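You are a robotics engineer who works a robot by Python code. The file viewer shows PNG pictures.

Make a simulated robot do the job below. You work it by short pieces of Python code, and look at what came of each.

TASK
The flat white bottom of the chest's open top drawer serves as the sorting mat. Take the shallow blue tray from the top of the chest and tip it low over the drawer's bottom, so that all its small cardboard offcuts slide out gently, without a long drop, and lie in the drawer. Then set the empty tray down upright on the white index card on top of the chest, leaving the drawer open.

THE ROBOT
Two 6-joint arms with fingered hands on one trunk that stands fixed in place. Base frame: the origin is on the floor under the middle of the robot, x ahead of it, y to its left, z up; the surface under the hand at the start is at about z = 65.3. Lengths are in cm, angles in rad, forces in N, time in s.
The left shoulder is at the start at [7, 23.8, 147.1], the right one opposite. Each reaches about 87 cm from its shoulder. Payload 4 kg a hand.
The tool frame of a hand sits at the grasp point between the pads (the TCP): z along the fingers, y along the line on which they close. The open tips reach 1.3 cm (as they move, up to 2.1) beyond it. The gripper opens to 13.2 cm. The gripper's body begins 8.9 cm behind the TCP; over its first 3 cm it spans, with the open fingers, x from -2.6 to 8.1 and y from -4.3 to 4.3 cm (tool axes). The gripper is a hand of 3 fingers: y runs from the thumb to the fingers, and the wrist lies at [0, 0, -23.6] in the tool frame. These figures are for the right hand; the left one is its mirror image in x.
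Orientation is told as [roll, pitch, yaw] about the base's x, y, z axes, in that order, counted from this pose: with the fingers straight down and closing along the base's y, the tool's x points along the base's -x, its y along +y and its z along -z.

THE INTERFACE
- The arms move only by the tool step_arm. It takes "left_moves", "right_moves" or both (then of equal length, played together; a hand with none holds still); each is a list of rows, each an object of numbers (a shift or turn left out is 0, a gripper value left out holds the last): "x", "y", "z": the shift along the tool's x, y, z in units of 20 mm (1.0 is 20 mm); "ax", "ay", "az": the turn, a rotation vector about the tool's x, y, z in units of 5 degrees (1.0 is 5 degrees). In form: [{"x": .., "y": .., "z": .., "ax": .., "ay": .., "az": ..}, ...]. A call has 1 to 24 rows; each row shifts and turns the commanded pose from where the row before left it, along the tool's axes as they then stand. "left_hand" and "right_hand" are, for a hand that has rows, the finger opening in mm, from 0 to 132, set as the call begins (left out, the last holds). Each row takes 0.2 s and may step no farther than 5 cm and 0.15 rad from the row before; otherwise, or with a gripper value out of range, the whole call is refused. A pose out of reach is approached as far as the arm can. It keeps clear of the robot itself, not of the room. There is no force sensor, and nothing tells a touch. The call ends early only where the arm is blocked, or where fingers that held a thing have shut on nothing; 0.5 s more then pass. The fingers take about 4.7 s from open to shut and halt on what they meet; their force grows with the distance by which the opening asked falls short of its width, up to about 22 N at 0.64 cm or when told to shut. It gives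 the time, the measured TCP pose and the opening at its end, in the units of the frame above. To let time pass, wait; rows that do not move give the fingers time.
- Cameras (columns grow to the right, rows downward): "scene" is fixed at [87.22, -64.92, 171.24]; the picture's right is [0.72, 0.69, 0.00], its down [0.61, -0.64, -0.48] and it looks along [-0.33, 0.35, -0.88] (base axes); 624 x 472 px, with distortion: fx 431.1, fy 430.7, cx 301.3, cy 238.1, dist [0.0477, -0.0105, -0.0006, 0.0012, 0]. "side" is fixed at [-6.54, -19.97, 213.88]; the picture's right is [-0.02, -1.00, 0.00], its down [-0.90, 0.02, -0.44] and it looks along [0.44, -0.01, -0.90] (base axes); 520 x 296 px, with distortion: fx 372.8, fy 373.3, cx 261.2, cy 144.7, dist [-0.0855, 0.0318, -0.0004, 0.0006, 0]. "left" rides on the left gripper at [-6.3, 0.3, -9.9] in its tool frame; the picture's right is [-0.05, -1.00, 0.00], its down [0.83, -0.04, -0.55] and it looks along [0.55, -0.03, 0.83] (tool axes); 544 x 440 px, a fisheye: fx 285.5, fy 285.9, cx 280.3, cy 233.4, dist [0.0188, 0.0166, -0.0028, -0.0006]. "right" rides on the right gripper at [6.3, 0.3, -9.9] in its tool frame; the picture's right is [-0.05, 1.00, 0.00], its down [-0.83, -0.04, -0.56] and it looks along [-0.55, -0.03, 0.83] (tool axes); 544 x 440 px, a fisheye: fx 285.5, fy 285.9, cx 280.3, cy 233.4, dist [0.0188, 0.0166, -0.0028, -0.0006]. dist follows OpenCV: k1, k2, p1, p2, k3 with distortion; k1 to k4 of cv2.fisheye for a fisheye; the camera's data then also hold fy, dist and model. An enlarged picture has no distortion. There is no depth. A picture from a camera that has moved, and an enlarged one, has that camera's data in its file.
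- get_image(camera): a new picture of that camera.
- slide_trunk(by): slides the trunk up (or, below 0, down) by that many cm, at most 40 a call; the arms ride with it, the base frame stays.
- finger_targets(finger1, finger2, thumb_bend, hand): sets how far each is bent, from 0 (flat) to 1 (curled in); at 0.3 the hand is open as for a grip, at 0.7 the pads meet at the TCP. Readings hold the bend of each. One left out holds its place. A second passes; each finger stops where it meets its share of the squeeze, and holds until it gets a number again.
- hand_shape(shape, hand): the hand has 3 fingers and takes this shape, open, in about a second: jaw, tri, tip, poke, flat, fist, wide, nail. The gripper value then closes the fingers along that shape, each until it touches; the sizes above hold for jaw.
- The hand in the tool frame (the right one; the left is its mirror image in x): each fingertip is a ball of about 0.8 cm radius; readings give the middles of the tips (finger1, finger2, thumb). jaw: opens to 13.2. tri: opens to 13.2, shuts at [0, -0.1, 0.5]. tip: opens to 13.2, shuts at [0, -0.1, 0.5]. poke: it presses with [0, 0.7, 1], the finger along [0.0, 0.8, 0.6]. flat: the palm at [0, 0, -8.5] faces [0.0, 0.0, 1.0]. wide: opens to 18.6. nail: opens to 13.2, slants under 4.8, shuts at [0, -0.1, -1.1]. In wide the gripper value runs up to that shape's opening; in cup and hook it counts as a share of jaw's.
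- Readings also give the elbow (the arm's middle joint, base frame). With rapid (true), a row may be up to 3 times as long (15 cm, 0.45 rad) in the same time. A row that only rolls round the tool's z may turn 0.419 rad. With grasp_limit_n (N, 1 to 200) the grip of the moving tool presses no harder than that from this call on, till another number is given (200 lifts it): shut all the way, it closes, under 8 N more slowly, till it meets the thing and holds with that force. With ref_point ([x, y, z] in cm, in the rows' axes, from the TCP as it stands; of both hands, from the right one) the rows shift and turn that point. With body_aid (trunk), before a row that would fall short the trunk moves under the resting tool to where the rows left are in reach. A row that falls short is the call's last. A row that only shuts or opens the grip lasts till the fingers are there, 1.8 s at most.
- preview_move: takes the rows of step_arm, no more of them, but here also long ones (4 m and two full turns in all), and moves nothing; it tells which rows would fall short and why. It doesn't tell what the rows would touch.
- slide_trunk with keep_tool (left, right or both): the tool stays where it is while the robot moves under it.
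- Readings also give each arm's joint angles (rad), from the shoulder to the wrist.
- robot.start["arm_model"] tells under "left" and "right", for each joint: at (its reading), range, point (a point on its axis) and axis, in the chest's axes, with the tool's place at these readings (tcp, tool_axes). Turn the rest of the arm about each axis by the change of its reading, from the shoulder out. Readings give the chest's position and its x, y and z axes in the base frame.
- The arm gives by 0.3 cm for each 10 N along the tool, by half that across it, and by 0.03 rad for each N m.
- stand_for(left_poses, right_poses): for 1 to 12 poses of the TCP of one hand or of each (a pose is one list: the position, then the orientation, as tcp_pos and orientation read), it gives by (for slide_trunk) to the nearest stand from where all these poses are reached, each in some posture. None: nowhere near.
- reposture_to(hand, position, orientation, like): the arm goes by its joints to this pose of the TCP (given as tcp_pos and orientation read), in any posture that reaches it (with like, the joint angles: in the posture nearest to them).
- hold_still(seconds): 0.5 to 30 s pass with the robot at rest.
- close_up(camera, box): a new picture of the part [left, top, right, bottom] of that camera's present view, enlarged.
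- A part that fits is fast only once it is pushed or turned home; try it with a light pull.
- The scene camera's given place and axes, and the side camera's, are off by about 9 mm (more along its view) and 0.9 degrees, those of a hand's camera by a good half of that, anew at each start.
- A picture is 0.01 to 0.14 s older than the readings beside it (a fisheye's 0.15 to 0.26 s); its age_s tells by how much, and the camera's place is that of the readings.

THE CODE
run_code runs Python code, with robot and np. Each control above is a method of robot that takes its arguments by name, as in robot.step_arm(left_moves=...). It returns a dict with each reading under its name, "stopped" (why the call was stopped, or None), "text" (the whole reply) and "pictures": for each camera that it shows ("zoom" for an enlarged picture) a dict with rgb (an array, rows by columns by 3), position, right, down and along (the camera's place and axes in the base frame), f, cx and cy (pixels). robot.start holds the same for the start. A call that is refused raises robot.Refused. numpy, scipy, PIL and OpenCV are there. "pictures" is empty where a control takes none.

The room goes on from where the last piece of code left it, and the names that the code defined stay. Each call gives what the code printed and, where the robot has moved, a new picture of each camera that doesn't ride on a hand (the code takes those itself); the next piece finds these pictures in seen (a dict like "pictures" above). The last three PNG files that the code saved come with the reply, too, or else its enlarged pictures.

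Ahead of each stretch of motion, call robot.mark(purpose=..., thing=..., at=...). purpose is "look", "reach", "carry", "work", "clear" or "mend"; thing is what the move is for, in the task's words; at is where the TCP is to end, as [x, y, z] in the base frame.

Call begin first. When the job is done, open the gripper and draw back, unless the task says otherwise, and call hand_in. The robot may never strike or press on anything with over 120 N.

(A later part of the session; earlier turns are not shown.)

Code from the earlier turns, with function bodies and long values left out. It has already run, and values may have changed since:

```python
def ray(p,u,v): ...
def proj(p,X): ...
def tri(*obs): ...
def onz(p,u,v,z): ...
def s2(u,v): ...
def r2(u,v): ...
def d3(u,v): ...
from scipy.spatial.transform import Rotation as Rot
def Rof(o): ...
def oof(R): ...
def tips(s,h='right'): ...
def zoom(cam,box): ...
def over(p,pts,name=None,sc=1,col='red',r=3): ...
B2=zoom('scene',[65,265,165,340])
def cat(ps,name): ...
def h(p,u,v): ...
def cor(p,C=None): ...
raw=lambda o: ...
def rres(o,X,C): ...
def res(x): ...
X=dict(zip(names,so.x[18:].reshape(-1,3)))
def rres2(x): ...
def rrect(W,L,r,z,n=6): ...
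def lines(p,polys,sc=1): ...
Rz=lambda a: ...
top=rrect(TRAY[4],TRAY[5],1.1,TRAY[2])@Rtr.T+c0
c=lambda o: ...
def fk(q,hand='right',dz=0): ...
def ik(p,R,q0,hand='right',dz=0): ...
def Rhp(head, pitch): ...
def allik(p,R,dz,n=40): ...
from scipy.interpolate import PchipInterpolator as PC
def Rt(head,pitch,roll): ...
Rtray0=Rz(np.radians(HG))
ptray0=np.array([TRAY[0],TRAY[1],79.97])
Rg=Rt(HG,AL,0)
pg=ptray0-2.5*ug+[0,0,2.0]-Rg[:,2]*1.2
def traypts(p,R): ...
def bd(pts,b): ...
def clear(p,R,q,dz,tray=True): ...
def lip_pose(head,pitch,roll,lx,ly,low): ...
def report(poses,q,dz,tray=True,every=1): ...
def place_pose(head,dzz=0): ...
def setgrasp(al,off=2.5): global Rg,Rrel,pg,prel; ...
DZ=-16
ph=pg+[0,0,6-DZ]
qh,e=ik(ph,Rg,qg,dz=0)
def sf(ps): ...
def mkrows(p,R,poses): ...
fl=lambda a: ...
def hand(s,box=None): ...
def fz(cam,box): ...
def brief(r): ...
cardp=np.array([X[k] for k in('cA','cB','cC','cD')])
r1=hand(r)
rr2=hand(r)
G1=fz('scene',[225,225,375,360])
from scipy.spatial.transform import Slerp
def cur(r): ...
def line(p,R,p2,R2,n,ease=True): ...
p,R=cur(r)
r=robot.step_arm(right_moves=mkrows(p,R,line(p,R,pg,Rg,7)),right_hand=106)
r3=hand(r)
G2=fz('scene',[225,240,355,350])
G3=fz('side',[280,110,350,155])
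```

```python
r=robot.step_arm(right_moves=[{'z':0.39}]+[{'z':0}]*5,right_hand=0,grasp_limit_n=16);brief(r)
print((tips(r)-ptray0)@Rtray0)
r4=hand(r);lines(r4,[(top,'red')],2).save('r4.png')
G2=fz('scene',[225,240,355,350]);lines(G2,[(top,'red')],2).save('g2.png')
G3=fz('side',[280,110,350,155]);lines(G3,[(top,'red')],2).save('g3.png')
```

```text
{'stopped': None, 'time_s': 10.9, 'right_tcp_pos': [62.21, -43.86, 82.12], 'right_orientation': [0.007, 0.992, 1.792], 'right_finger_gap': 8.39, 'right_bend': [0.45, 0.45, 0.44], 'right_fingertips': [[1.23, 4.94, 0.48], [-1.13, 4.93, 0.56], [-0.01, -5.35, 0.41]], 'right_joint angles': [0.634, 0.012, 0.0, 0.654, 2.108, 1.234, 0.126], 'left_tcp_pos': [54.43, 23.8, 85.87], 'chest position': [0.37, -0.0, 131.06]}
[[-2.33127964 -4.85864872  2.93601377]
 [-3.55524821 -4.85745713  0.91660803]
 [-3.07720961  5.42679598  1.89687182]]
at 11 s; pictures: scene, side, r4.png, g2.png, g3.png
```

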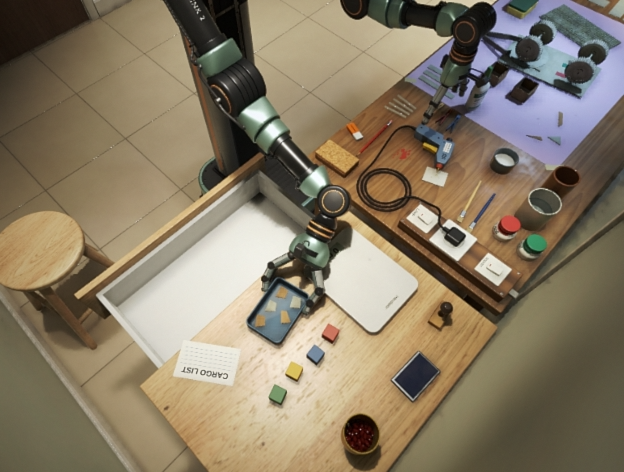

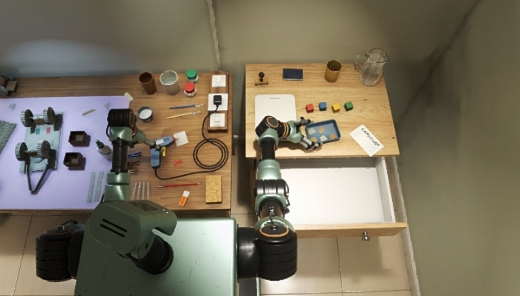

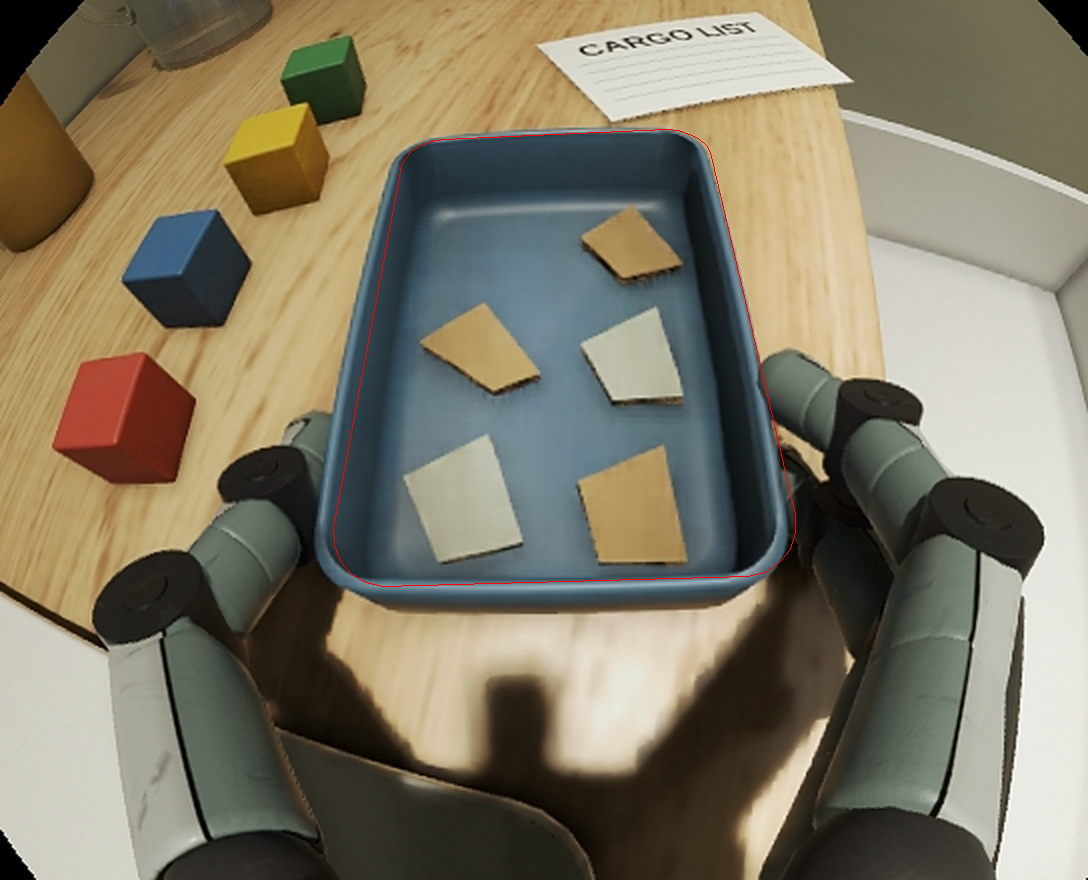

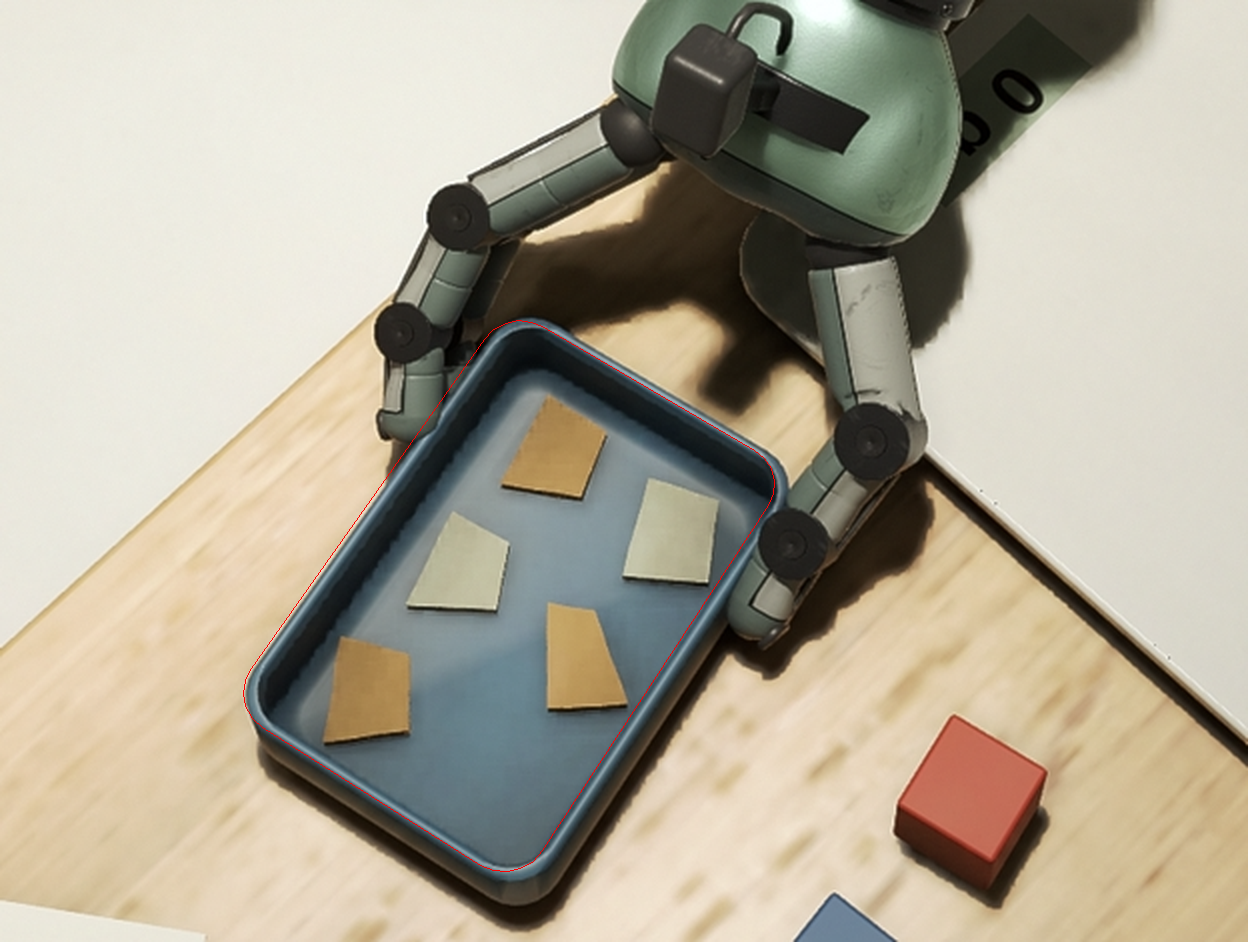

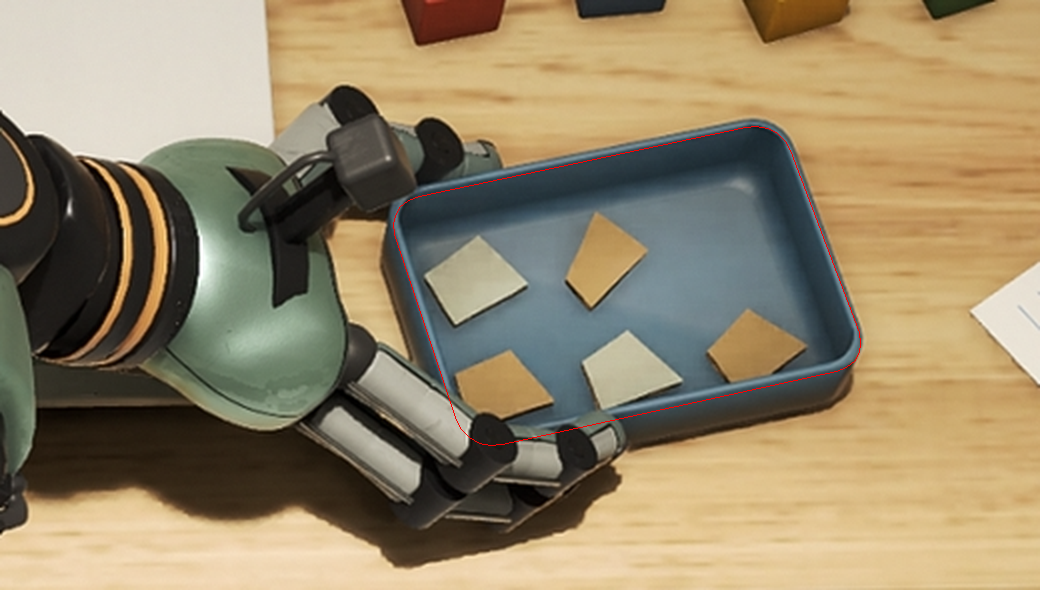

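```python
pG,RG=cur(r)
ptr=ptray0+Rtray0@[0,0.25,0]
Rrel=RG.T@Rtray0;prel=RG.T@(ptr-pG)
Rrel0,prel0=Rrel.copy(),prel.copy()
RIM=rrect(12.74,8.73,1.1,2.7)
def rimw(r):
    p,R=cur(r);return p+(prel+RIM@Rrel.T)@R.T
plow,Rlow=lip_pose(-85,42,-5,42,-59,68)
robot.mark(purpose='carry',thing='shallow blue tray',at=fl(plow))
r=robot.step_arm(right_moves=mkrows(pG,RG,line(pG,RG,pG+[-0.4,0,3.5],RG,5)));brief(r)
r5=hand(r);lines(r5,[(rimw(r),'red')],2).save('r5.png')
G2=fz('scene',[225,240,355,350]);lines(G2,[(rimw(r),'red')],2).save('g2.png')
G3=fz('side',[280,110,350,155]);lines(G3,[(rimw(r),'red')],2).save('g3.png')
```

```text
{'stopped': None, 'time_s': 12.3, 'right_tcp_pos': [61.82, -44.01, 85.62], 'right_orientation': [0.007, 0.99, 1.792], 'right_finger_gap': 8.26, 'right_bend': [0.45, 0.45, 0.45], 'right_fingertips': [[1.23, 4.94, 0.48], [-1.13, 4.93, 0.56], [-0.01, -5.35, 0.41]], 'right_joint angles': [0.552, 0.014, 0.0, 0.904, 2.154, 1.325, -0.026], 'left_tcp_pos': [54.43, 23.79, 85.87], 'chest position': [0.36, -0.01, 131.06]}
at 12 s; pictures: scene, side, r5.png, g2.png, g3.png
```

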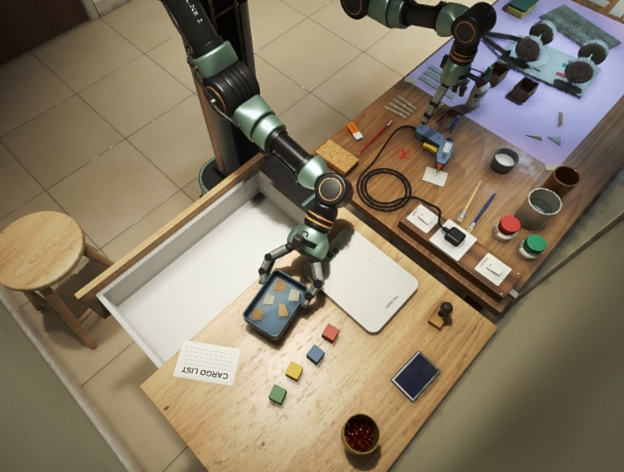

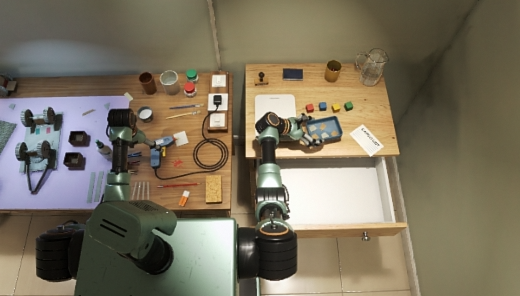

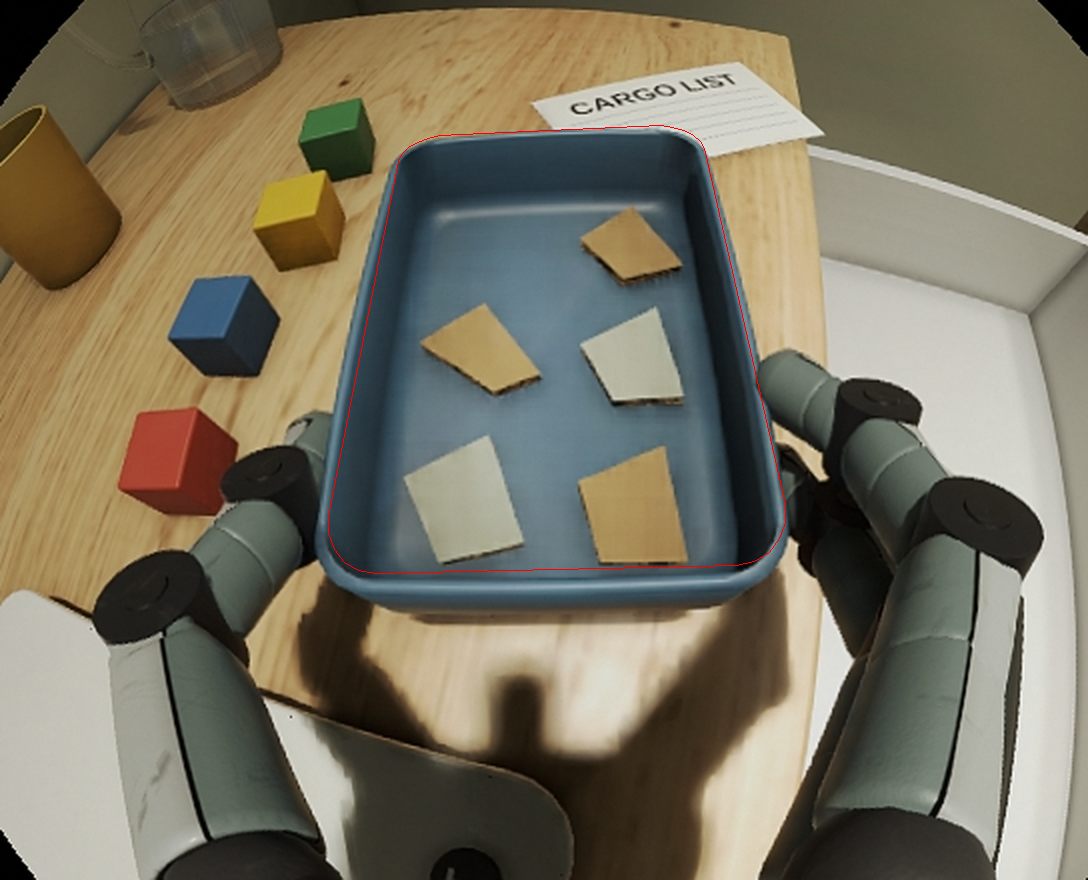

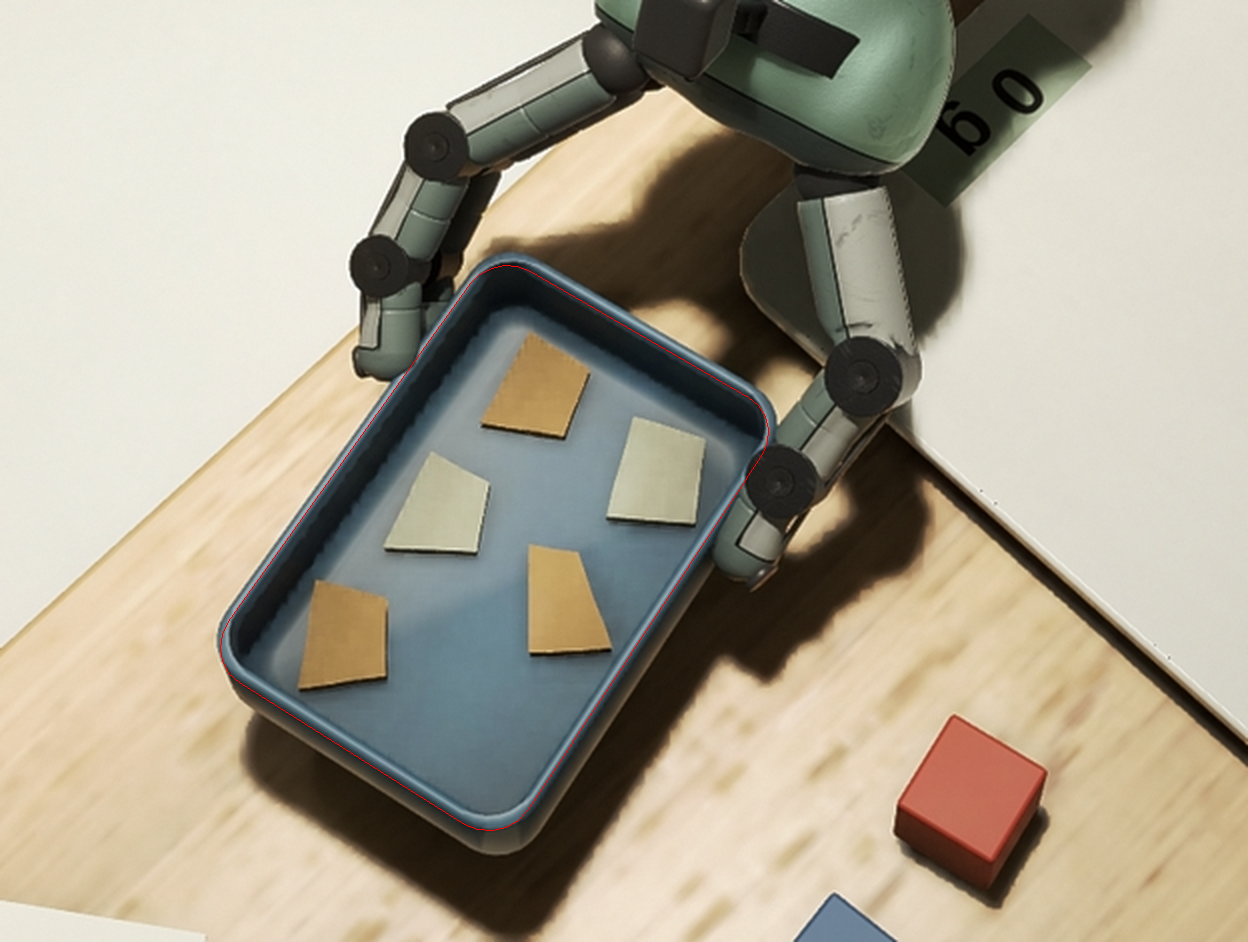

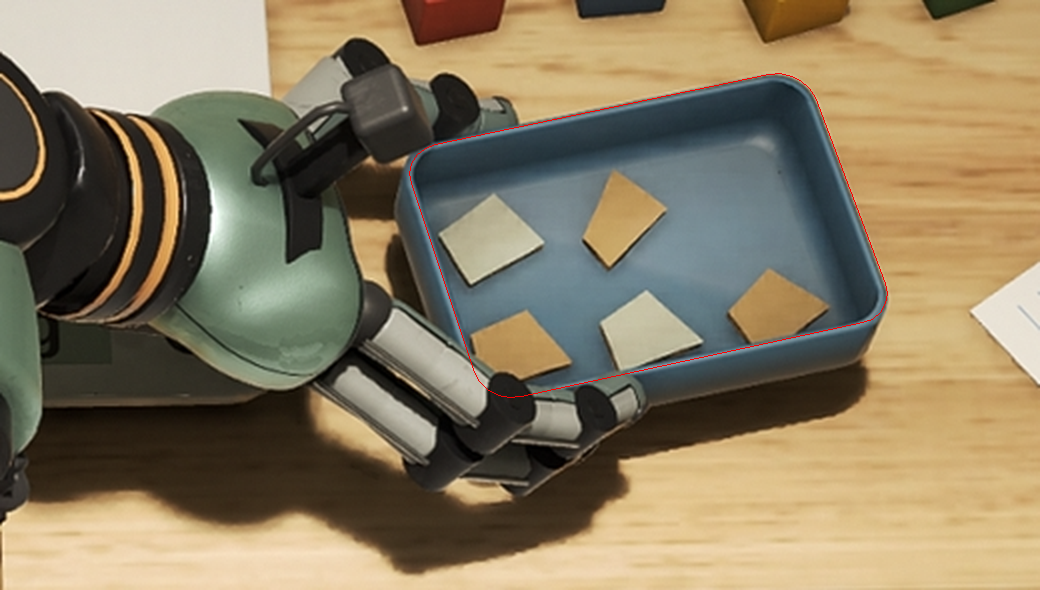

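```python
prel=prel0+Rrel@[-0.15,0,0]
def state(p,R):
    z=R[:,2];hd=np.degrees(np.arctan2(z[1],z[0]));pt=np.degrees(np.arcsin(-z[2]));M=Rhp(hd,pt).T@R
    ro=np.degrees(np.arctan2(M[1,0],M[0,0]));ro=ro-360 if ro>90 else ro
    lip=p+R@(prel+Rrel@[6.5,0,2.7])
    return np.array([hd,pt,ro,lip[0],lip[1],traypts(p,R)[:,2].min()])
def ease(n,k=.2):
    t=(np.arange(n)+.5)/n;v=np.minimum(1,np.minimum(t,1-t)/k);return np.cumsum(v)/v.sum()
def spline(ts,keys,n,k=.2): 
    f=PC(ts,np.array(keys,float));return [lip_pose(*f(t)) for t in ease(n,k)]
def chk(rows): print('max step',round(max(np.linalg.norm([a['x'],a['y'],a['z']]) for a in rows)*2,2),round(max(np.linalg.norm([a['ax'],a['ay'],a['az']]) for a in rows)*5/57.3,3))
p,R=cur(r);s0=state(p,R);print(s0)
K1=(-85,43,-5,42,-59,67.8);K2=(-85,45,-122,45.3,-59,66.8);K3=(-85,25,-175,43,-59,67.1)
carry=spline([0,.48,.7,1],[s0,(-82,33.3,0,45.5,-57,82.5),(-84,36,0,42.5,-58.5,76),K1],20)
tip1=spline([0,.35,.72,1],[K1,(-85,47,-45,44.5,-59,67.1),(-85,46.5,-90,46,-59,66.9),K2],24,.12)
tip2=spline([0,.5,1],[K2,(-85,38.5,-158,43.8,-59,66.7),K3],24,.12)
q=np.array(r['right_joint angles'])
q=report(carry,q,DZ,every=2);q=report(tip1,q,DZ,every=4);q=report(tip2,q,DZ,every=3)
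chk(mkrows(p,R,carry));chk(mkrows(*carry[-1],tip1));chk(mkrows(*tip1[-1],tip2))
```

```text
[-77.80569418  33.276257    -0.26322142  64.06607421 -53.51098377
  83.45043743]
0 [ 61.4 -44.1  85.6] tilt 0 g [ 0. -0.] [ 0.55  0.02  0.9   2.16  1.32 -0.03] 0.0 {'hand': (4.2, 'chest'), 'fore': (11.8, 'scale'), 'elb': (19.1, 'front'), 'tray': (3.5, 'chest')}
2 [ 58.2 -44.5  85.6] tilt 0 g [ 0. -0.] [ 0.42  0.03  1.1   2.18  1.37 -0.08] 0.0 {'hand': (4.3, 'chest'), 'fore': (12.6, 'scale'), 'elb': (16.6, 'front'), 'tray': (3.4, 'chest')}
4 [ 52.8 -45.3  85.5] tilt 0 g [ 0. -0.] [ 0.24  0.05  1.35  2.21  1.42 -0.13] 0.0 {'hand': (5.0, 'chest'), 'fore': (14.0, 'chest'), 'elb': (14.2, 'front'), 'tray': (3.3, 'chest')}
6 [ 48.2 -46.2  85.2] tilt 0 g [ 0. -0.] [ 0.1   0.08  1.52  2.24  1.46 -0.14] 0.0 {'hand': (4.8, 'chest'), 'fore': (14.9, 'front'), 'elb': (13.4, 'front'), 'tray': (3.1, 'chest')}
8 [ 44.8 -47.1  84.9] tilt 0 g [ 0. -0.] [ 0.01  0.11  1.61  2.27  1.48 -0.12] 0.0 {'hand': (5.4, 'chest'), 'fore': (14.7, 'front'), 'elb': (13.4, 'front'), 'tray': (4.1, 'chest')}
10 [ 42.6 -48.   83.1] tilt 1 g [ 0.01 -0.  ] [-0.04  0.14  1.61  2.31  1.47 -0.07] 0.0 {'hand': (5.7, 'chest'), 'fore': (14.0, 'front'), 'elb': (13.4, 'front'), 'tray': (5.5, 'chest')}
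12 [ 41.4 -48.8  79. ] tilt 3 g [ 0.05 -0.  ] [-0.05  0.16  1.51  2.35  1.41  0.02] 0.0 {'hand': (5.9, 'chest'), 'fore': (11.9, 'front'), 'elb': (12.7, 'front'), 'tray': (6.8, 'chest')}
14 [ 41.  -49.1  75.9] tilt 5 g [0.09 0.01] [-0.03  0.17  1.41  2.39  1.36  0.06] 0.0 {'hand': (6.2, 'chest'), 'fore': (10.3, 'front'), 'elb': (12.0, 'front'), 'tray': (7.4, 'chest')}
16 [ 40.7 -49.3  73.3] tilt 8 g [0.14 0.04] [-0.02  0.18  1.33  2.45  1.31  0.05] 0.0 {'hand': (6.0, 'fwall'), 'fore': (9.2, 'front'), 'elb': (11.5, 'front'), 'tray': (4.4, 'floor')}
18 [ 40.5 -49.4  72. ] tilt 10 g [0.17 0.06] [-0.01  0.19  1.3   2.48  1.28  0.03] 0.0 {'hand': (5.8, 'fwall'), 'fore': (8.8, 'front'), 'elb': (11.4, 'front'), 'tray': (2.7, 'floor')}
19 [ 40.5 -49.4  71.8] tilt 11 g [0.17 0.06] [-0.01  0.19  1.29  2.49  1.28  0.03] 0.0 {'hand': (5.7, 'floor'), 'fore': (8.7, 'front'), 'elb': (11.3, 'front'), 'tray': (2.5, 'floor')}
0 [ 40.5 -49.4  71.9] tilt 11 g [0.18 0.07] [-0.01  0.2   1.3   2.49  1.28  0.01] 0.0 {'hand': (5.7, 'fwall'), 'fore': (8.8, 'front'), 'elb': (11.4, 'front'), 'tray': (2.5, 'floor')}
4 [ 40.1 -50.   72.9] tilt 22 g [0.25 0.28] [-0.04  0.24  1.38  2.59  1.31 -0.35] 0.0 {'hand': (5.7, 'fwall'), 'fore': (10.0, 'front'), 'elb': (12.3, 'front'), 'tray': (2.1, 'floor')}
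8 [ 39.6 -51.2  74.2] tilt 37 g [0.35 0.49] [-0.07  0.3   1.45  2.68  1.35 -0.76] 0.0 {'hand': (5.9, 'floor'), 'fore': (11.2, 'front'), 'elb': (13.3, 'front'), 'tray': (1.8, 'floor')}
12 [ 39.5 -52.7  75.5] tilt 53 g [0.48 0.64] [-0.08  0.35  1.48  2.72  1.37 -1.18] 0.0 {'hand': (6.4, 'floor'), 'fore': (12.2, 'front'), 'elb': (14.1, 'front'), 'tray': (1.7, 'floor')}
16 [ 39.8 -54.4  76.5] tilt 68 g [0.62 0.69] [-0.08  0.39  1.48  2.76  1.38 -1.58] 0.0 {'hand': (7.0, 'chest'), 'fore': (13.0, 'front'), 'elb': (14.6, 'front'), 'tray': (1.6, 'floor')}
20 [ 40.1 -55.7  77. ] tilt 81 g [0.75 0.64] [-0.07  0.41  1.47  2.77  1.37 -1.96] 0.0 {'hand': (6.9, 'chest'), 'fore': (13.3, 'front'), 'elb': (14.8, 'front'), 'tray': (1.5, 'floor')}
23 [ 40.2 -56.1  77.1] tilt 86 g [0.8 0.6] [-0.06  0.42  1.46  2.77  1.36 -2.11] 0.0 {'hand': (7.1, 'chest'), 'fore': (13.2, 'front'), 'elb': (14.8, 'front'), 'tray': (1.5, 'floor')}
0 [ 40.2 -56.2  77.1] tilt 86 g [0.8 0.6] [-0.06  0.42  1.45  2.77  1.36 -2.12] 0.0 {'hand': (7.1, 'chest'), 'fore': (13.2, 'front'), 'elb': (14.7, 'front'), 'tray': (1.5, 'floor')}
3 [ 40.5 -56.5  77.1] tilt 91 g [0.85 0.53] [-0.05  0.41  1.43  2.74  1.35 -2.29] 0.0 {'hand': (7.4, 'chest'), 'fore': (13.1, 'front'), 'elb': (14.5, 'front'), 'tray': (1.4, 'floor')}
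6 [ 40.9 -56.7  77.1] tilt 97 g [0.89 0.44] [-0.03  0.4   1.41  2.69  1.34 -2.47] 0.0 {'hand': (6.5, 'chest'), 'fore': (12.8, 'front'), 'elb': (14.1, 'front'), 'tray': (1.4, 'floor')}
9 [ 41.3 -56.6  77. ] tilt 103 g [0.91 0.35] [-0.01  0.37  1.38  2.62  1.32 -2.62] 0.0 {'hand': (5.9, 'chest'), 'fore': (12.2, 'front'), 'elb': (13.6, 'front'), 'tray': (1.4, 'floor')}
12 [ 41.6 -56.3  76.8] tilt 107 g [0.92 0.27] [ 0.    0.33  1.34  2.54  1.31 -2.72] 0.0 {'hand': (5.4, 'chest'), 'fore': (11.5, 'front'), 'elb': (12.9, 'front'), 'tray': (1.4, 'floor')}
15 [ 41.9 -55.8  76.6] tilt 111 g [0.91 0.2 ] [ 0.02  0.29  1.29  2.44  1.29 -2.79] 0.0 {'hand': (5.1, 'chest'), 'fore': (10.6, 'front'), 'elb': (12.2, 'front'), 'tray': (1.5, 'floor')}
18 [ 42.1 -55.2  76.3] tilt 116 g [0.89 0.14] [ 0.04  0.25  1.23  2.31  1.28 -2.81] 0.0 {'hand': (5.0, 'chest'), 'fore': (9.5, 'front'), 'elb': (11.3, 'front'), 'tray': (1.6, 'floor')}
21 [ 42.2 -54.5  76. ] tilt 120 g [0.86 0.09] [ 0.06  0.2   1.15  2.17  1.27 -2.8 ] 0.0 {'hand': (5.0, 'chest'), 'fore': (8.3, 'front'), 'elb': (10.5, 'front'), 'tray': (1.8, 'floor')}
23 [ 42.2 -54.4  75.9] tilt 122 g [0.85 0.08] [ 0.07  0.19  1.13  2.14  1.27 -2.79] 0.0 {'hand': (5.0, 'chest'), 'fore': (8.0, 'front'), 'elb': (10.3, 'front'), 'tray': (1.8, 'floor')}
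max step 2.78 0.032
max step 0.52 0.102
max step 0.26 0.071
at 12 s; pictures: none, as the robot has not moved
```

```python
robot.mark(purpose='carry',thing='shallow blue tray',at=fl(carry[-1][0]))
r=robot.step_arm(right_moves=mkrows(p,R,carry));brief(r);print(state(*cur(r)))
def look(r,sb=[150,190,320,330],db=[270,150,390,225]):
    a=hand(r);lines(a,[(rimw(r),'red')],2).save('r5.png')
    b=fz('scene',sb);lines(b,[(rimw(r),'red')],2).save('g2.png')
    c_=fz('side',db);lines(c_,[(rimw(r),'red')],2).save('g3.png');return a,b,c_
L=look(r)
p,R=cur(r);print(robot.preview_move(right_moves=mkrows(p,R,tip1[1::2]+tip2[1::2]))['text'])
```

```text
{'stopped': None, 'time_s': 16.5, 'right_tcp_pos': [40.55, -49.24, 71.95], 'right_orientation': [0.093, 0.814, 1.787], 'right_finger_gap': 8.26, 'right_bend': [0.45, 0.45, 0.45], 'right_fingertips': [[1.23, 4.94, 0.48], [-1.13, 4.93, 0.56], [-0.01, -5.35, 0.41]], 'right_joint angles': [-0.021, 0.195, 0.0, 1.311, 2.489, 1.279, 0.026], 'left_tcp_pos': [54.42, 23.77, 85.88], 'chest position': [0.29, -0.04, 131.16]}
[-84.9227662   43.12785989  -5.01202039  42.07233718 -58.82648455
  67.91250165]
every row is in reach
right fingertips at the last pose, as now bent (base frame): [[47.2, -54.1, 75.0], [47.1, -55.2, 77.2], [37.0, -55.1, 75.3]]
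at 17 s; pictures: scene, side, r5.png, g2.png, g3.png
```

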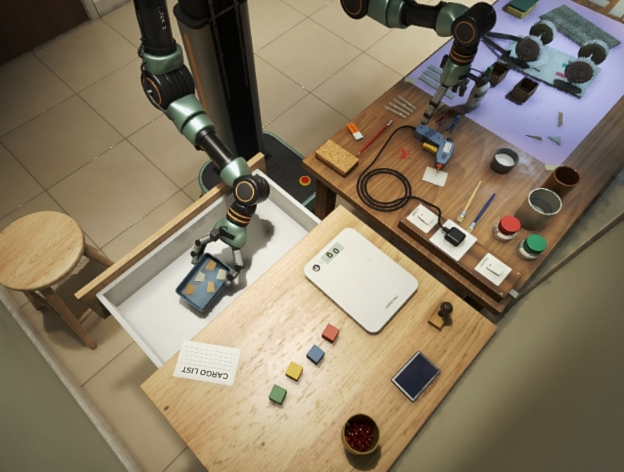

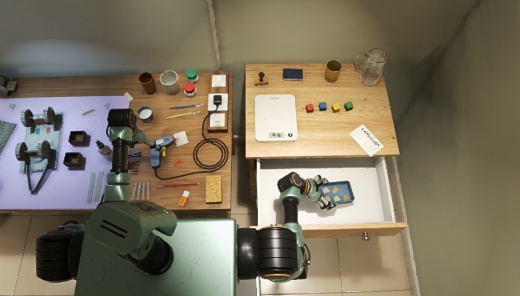

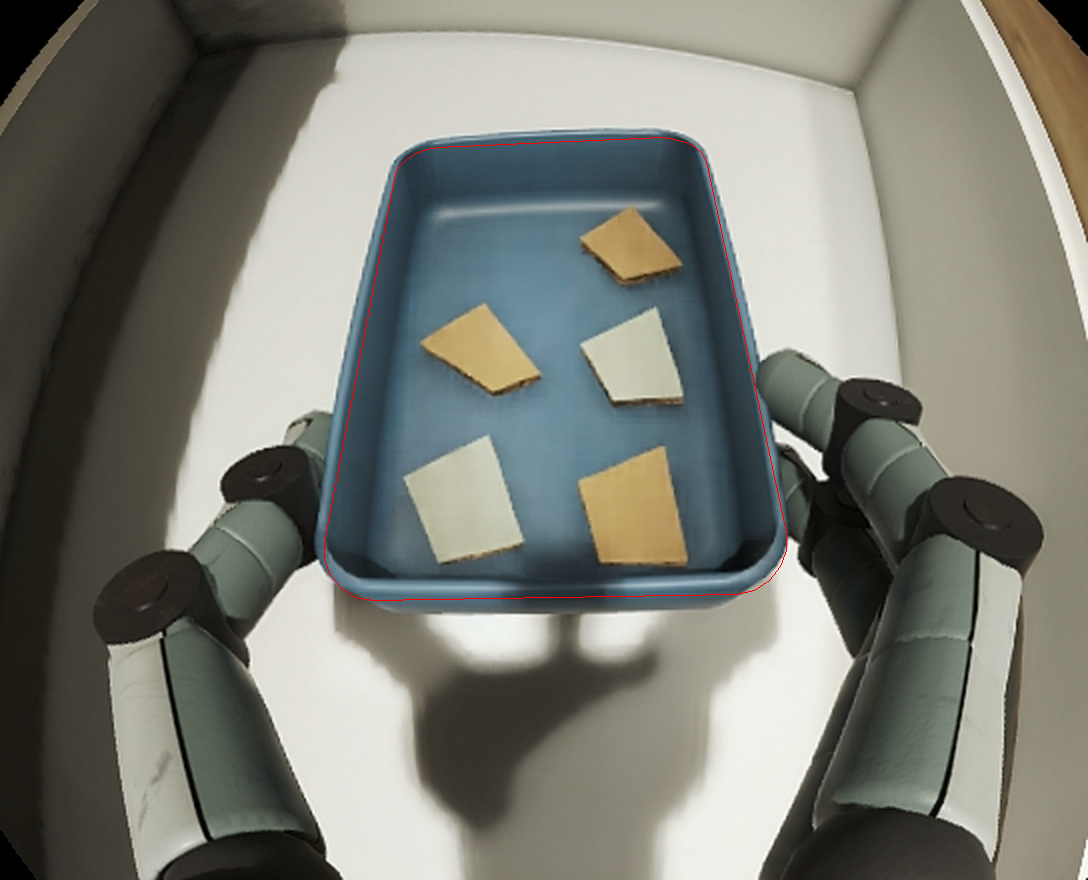

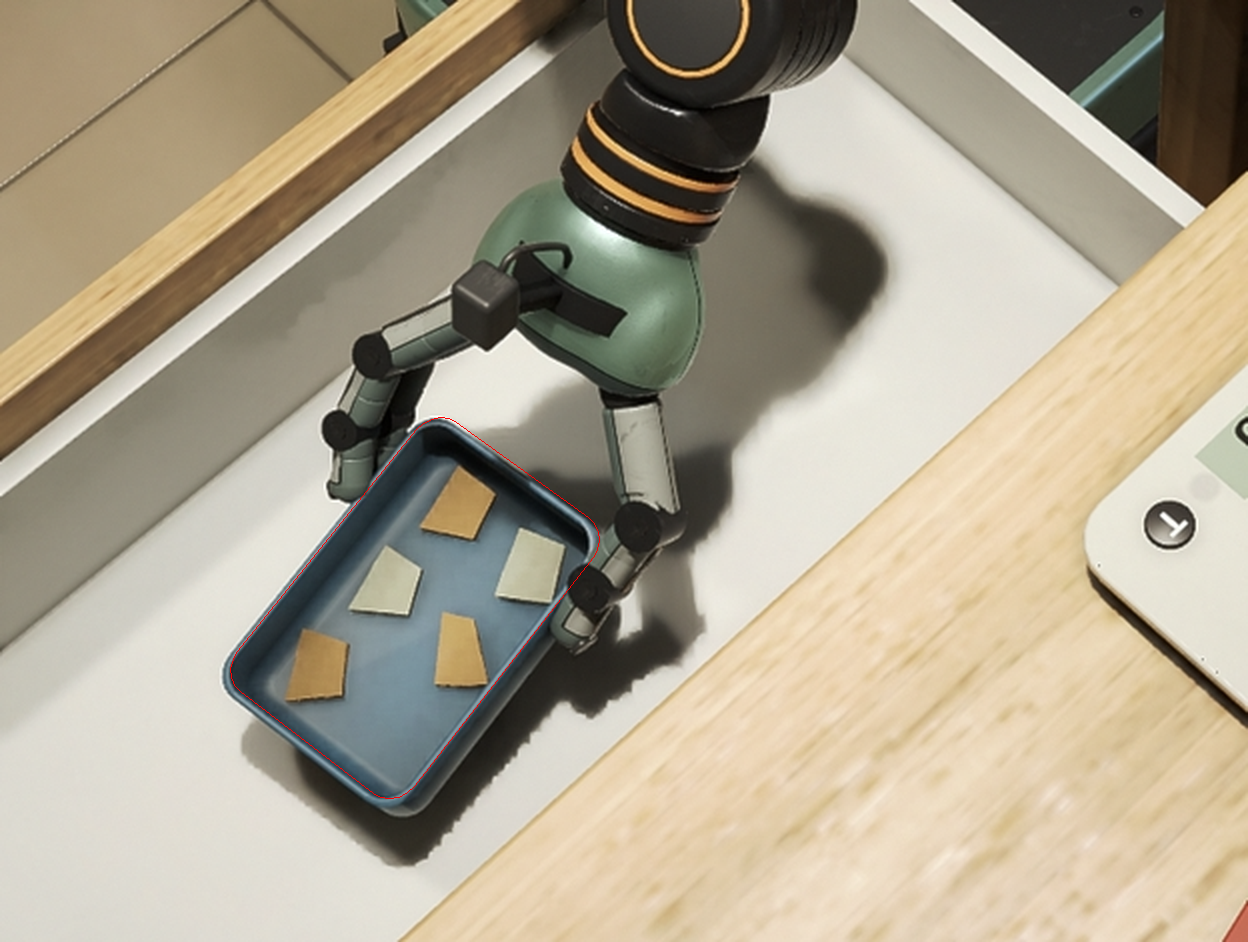

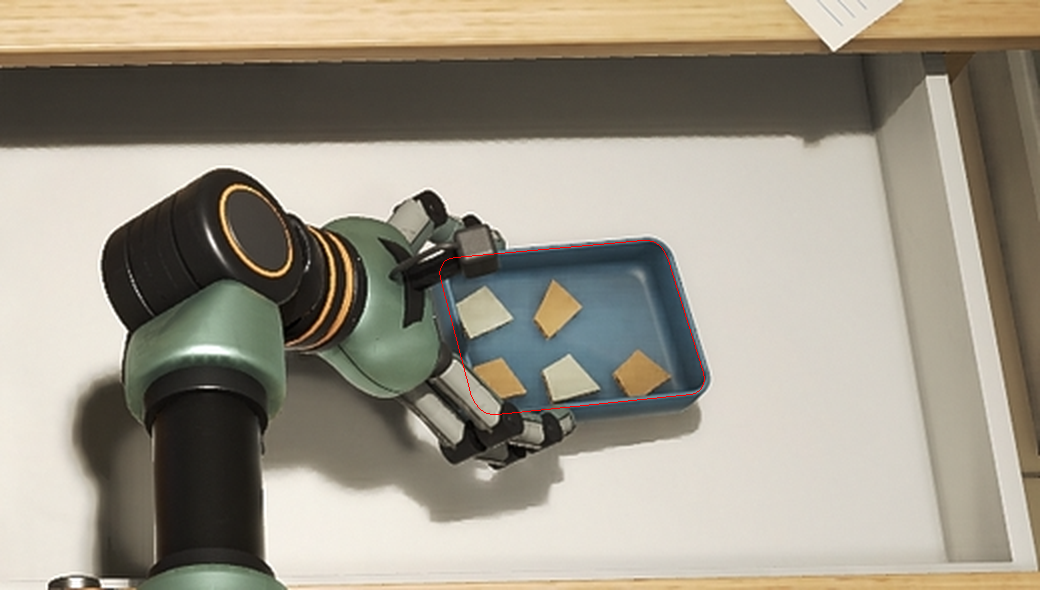

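```python
fc=tri(c(h(L[0],853,91)),c((B2,324,265)));print('floor corner',fc)
assert abs(fc[0][2]-65.3)<0.6
prel=prel0+Rrel@[-0.05,0,0]
tip1=spline([0,.35,.72,1],[K1,(-85,47,-45,44.5,-59,67.1),(-85,46.5,-90,46,-59,66.9),K2],24,.12)
robot.mark(purpose='work',thing='shallow blue tray',at=fl(lip_pose(*K3)[0]))
r=robot.step_arm(right_moves=mkrows(*carry[-1],tip1));brief(r);print(state(*cur(r)))
L=look(r)
```

```text
floor corner (array([ 28.07, -72.11,  65.35]), [0.05, 0.05])
{'stopped': None, 'time_s': 21.7, 'right_tcp_pos': [40.14, -55.96, 77.18], 'right_orientation': [0.705, -0.385, -2.64], 'right_finger_gap': 8.25, 'right_bend': [0.45, 0.45, 0.45], 'right_fingertips': [[1.23, 4.94, 0.48], [-1.13, 4.93, 0.56], [-0.01, -5.35, 0.41]], 'right_joint angles': [-0.072, 0.421, 0.0, 1.475, 2.766, 1.368, -2.1], 'left_tcp_pos': [54.43, 23.75, 85.88], 'chest position': [0.29, -0.07, 131.16]}
[ -85.07663653   44.89909583 -122.01815325   45.28741554  -58.87479224
   66.84543887]
at 22 s; pictures: scene, side, r5.png, g2.png, g3.png
```

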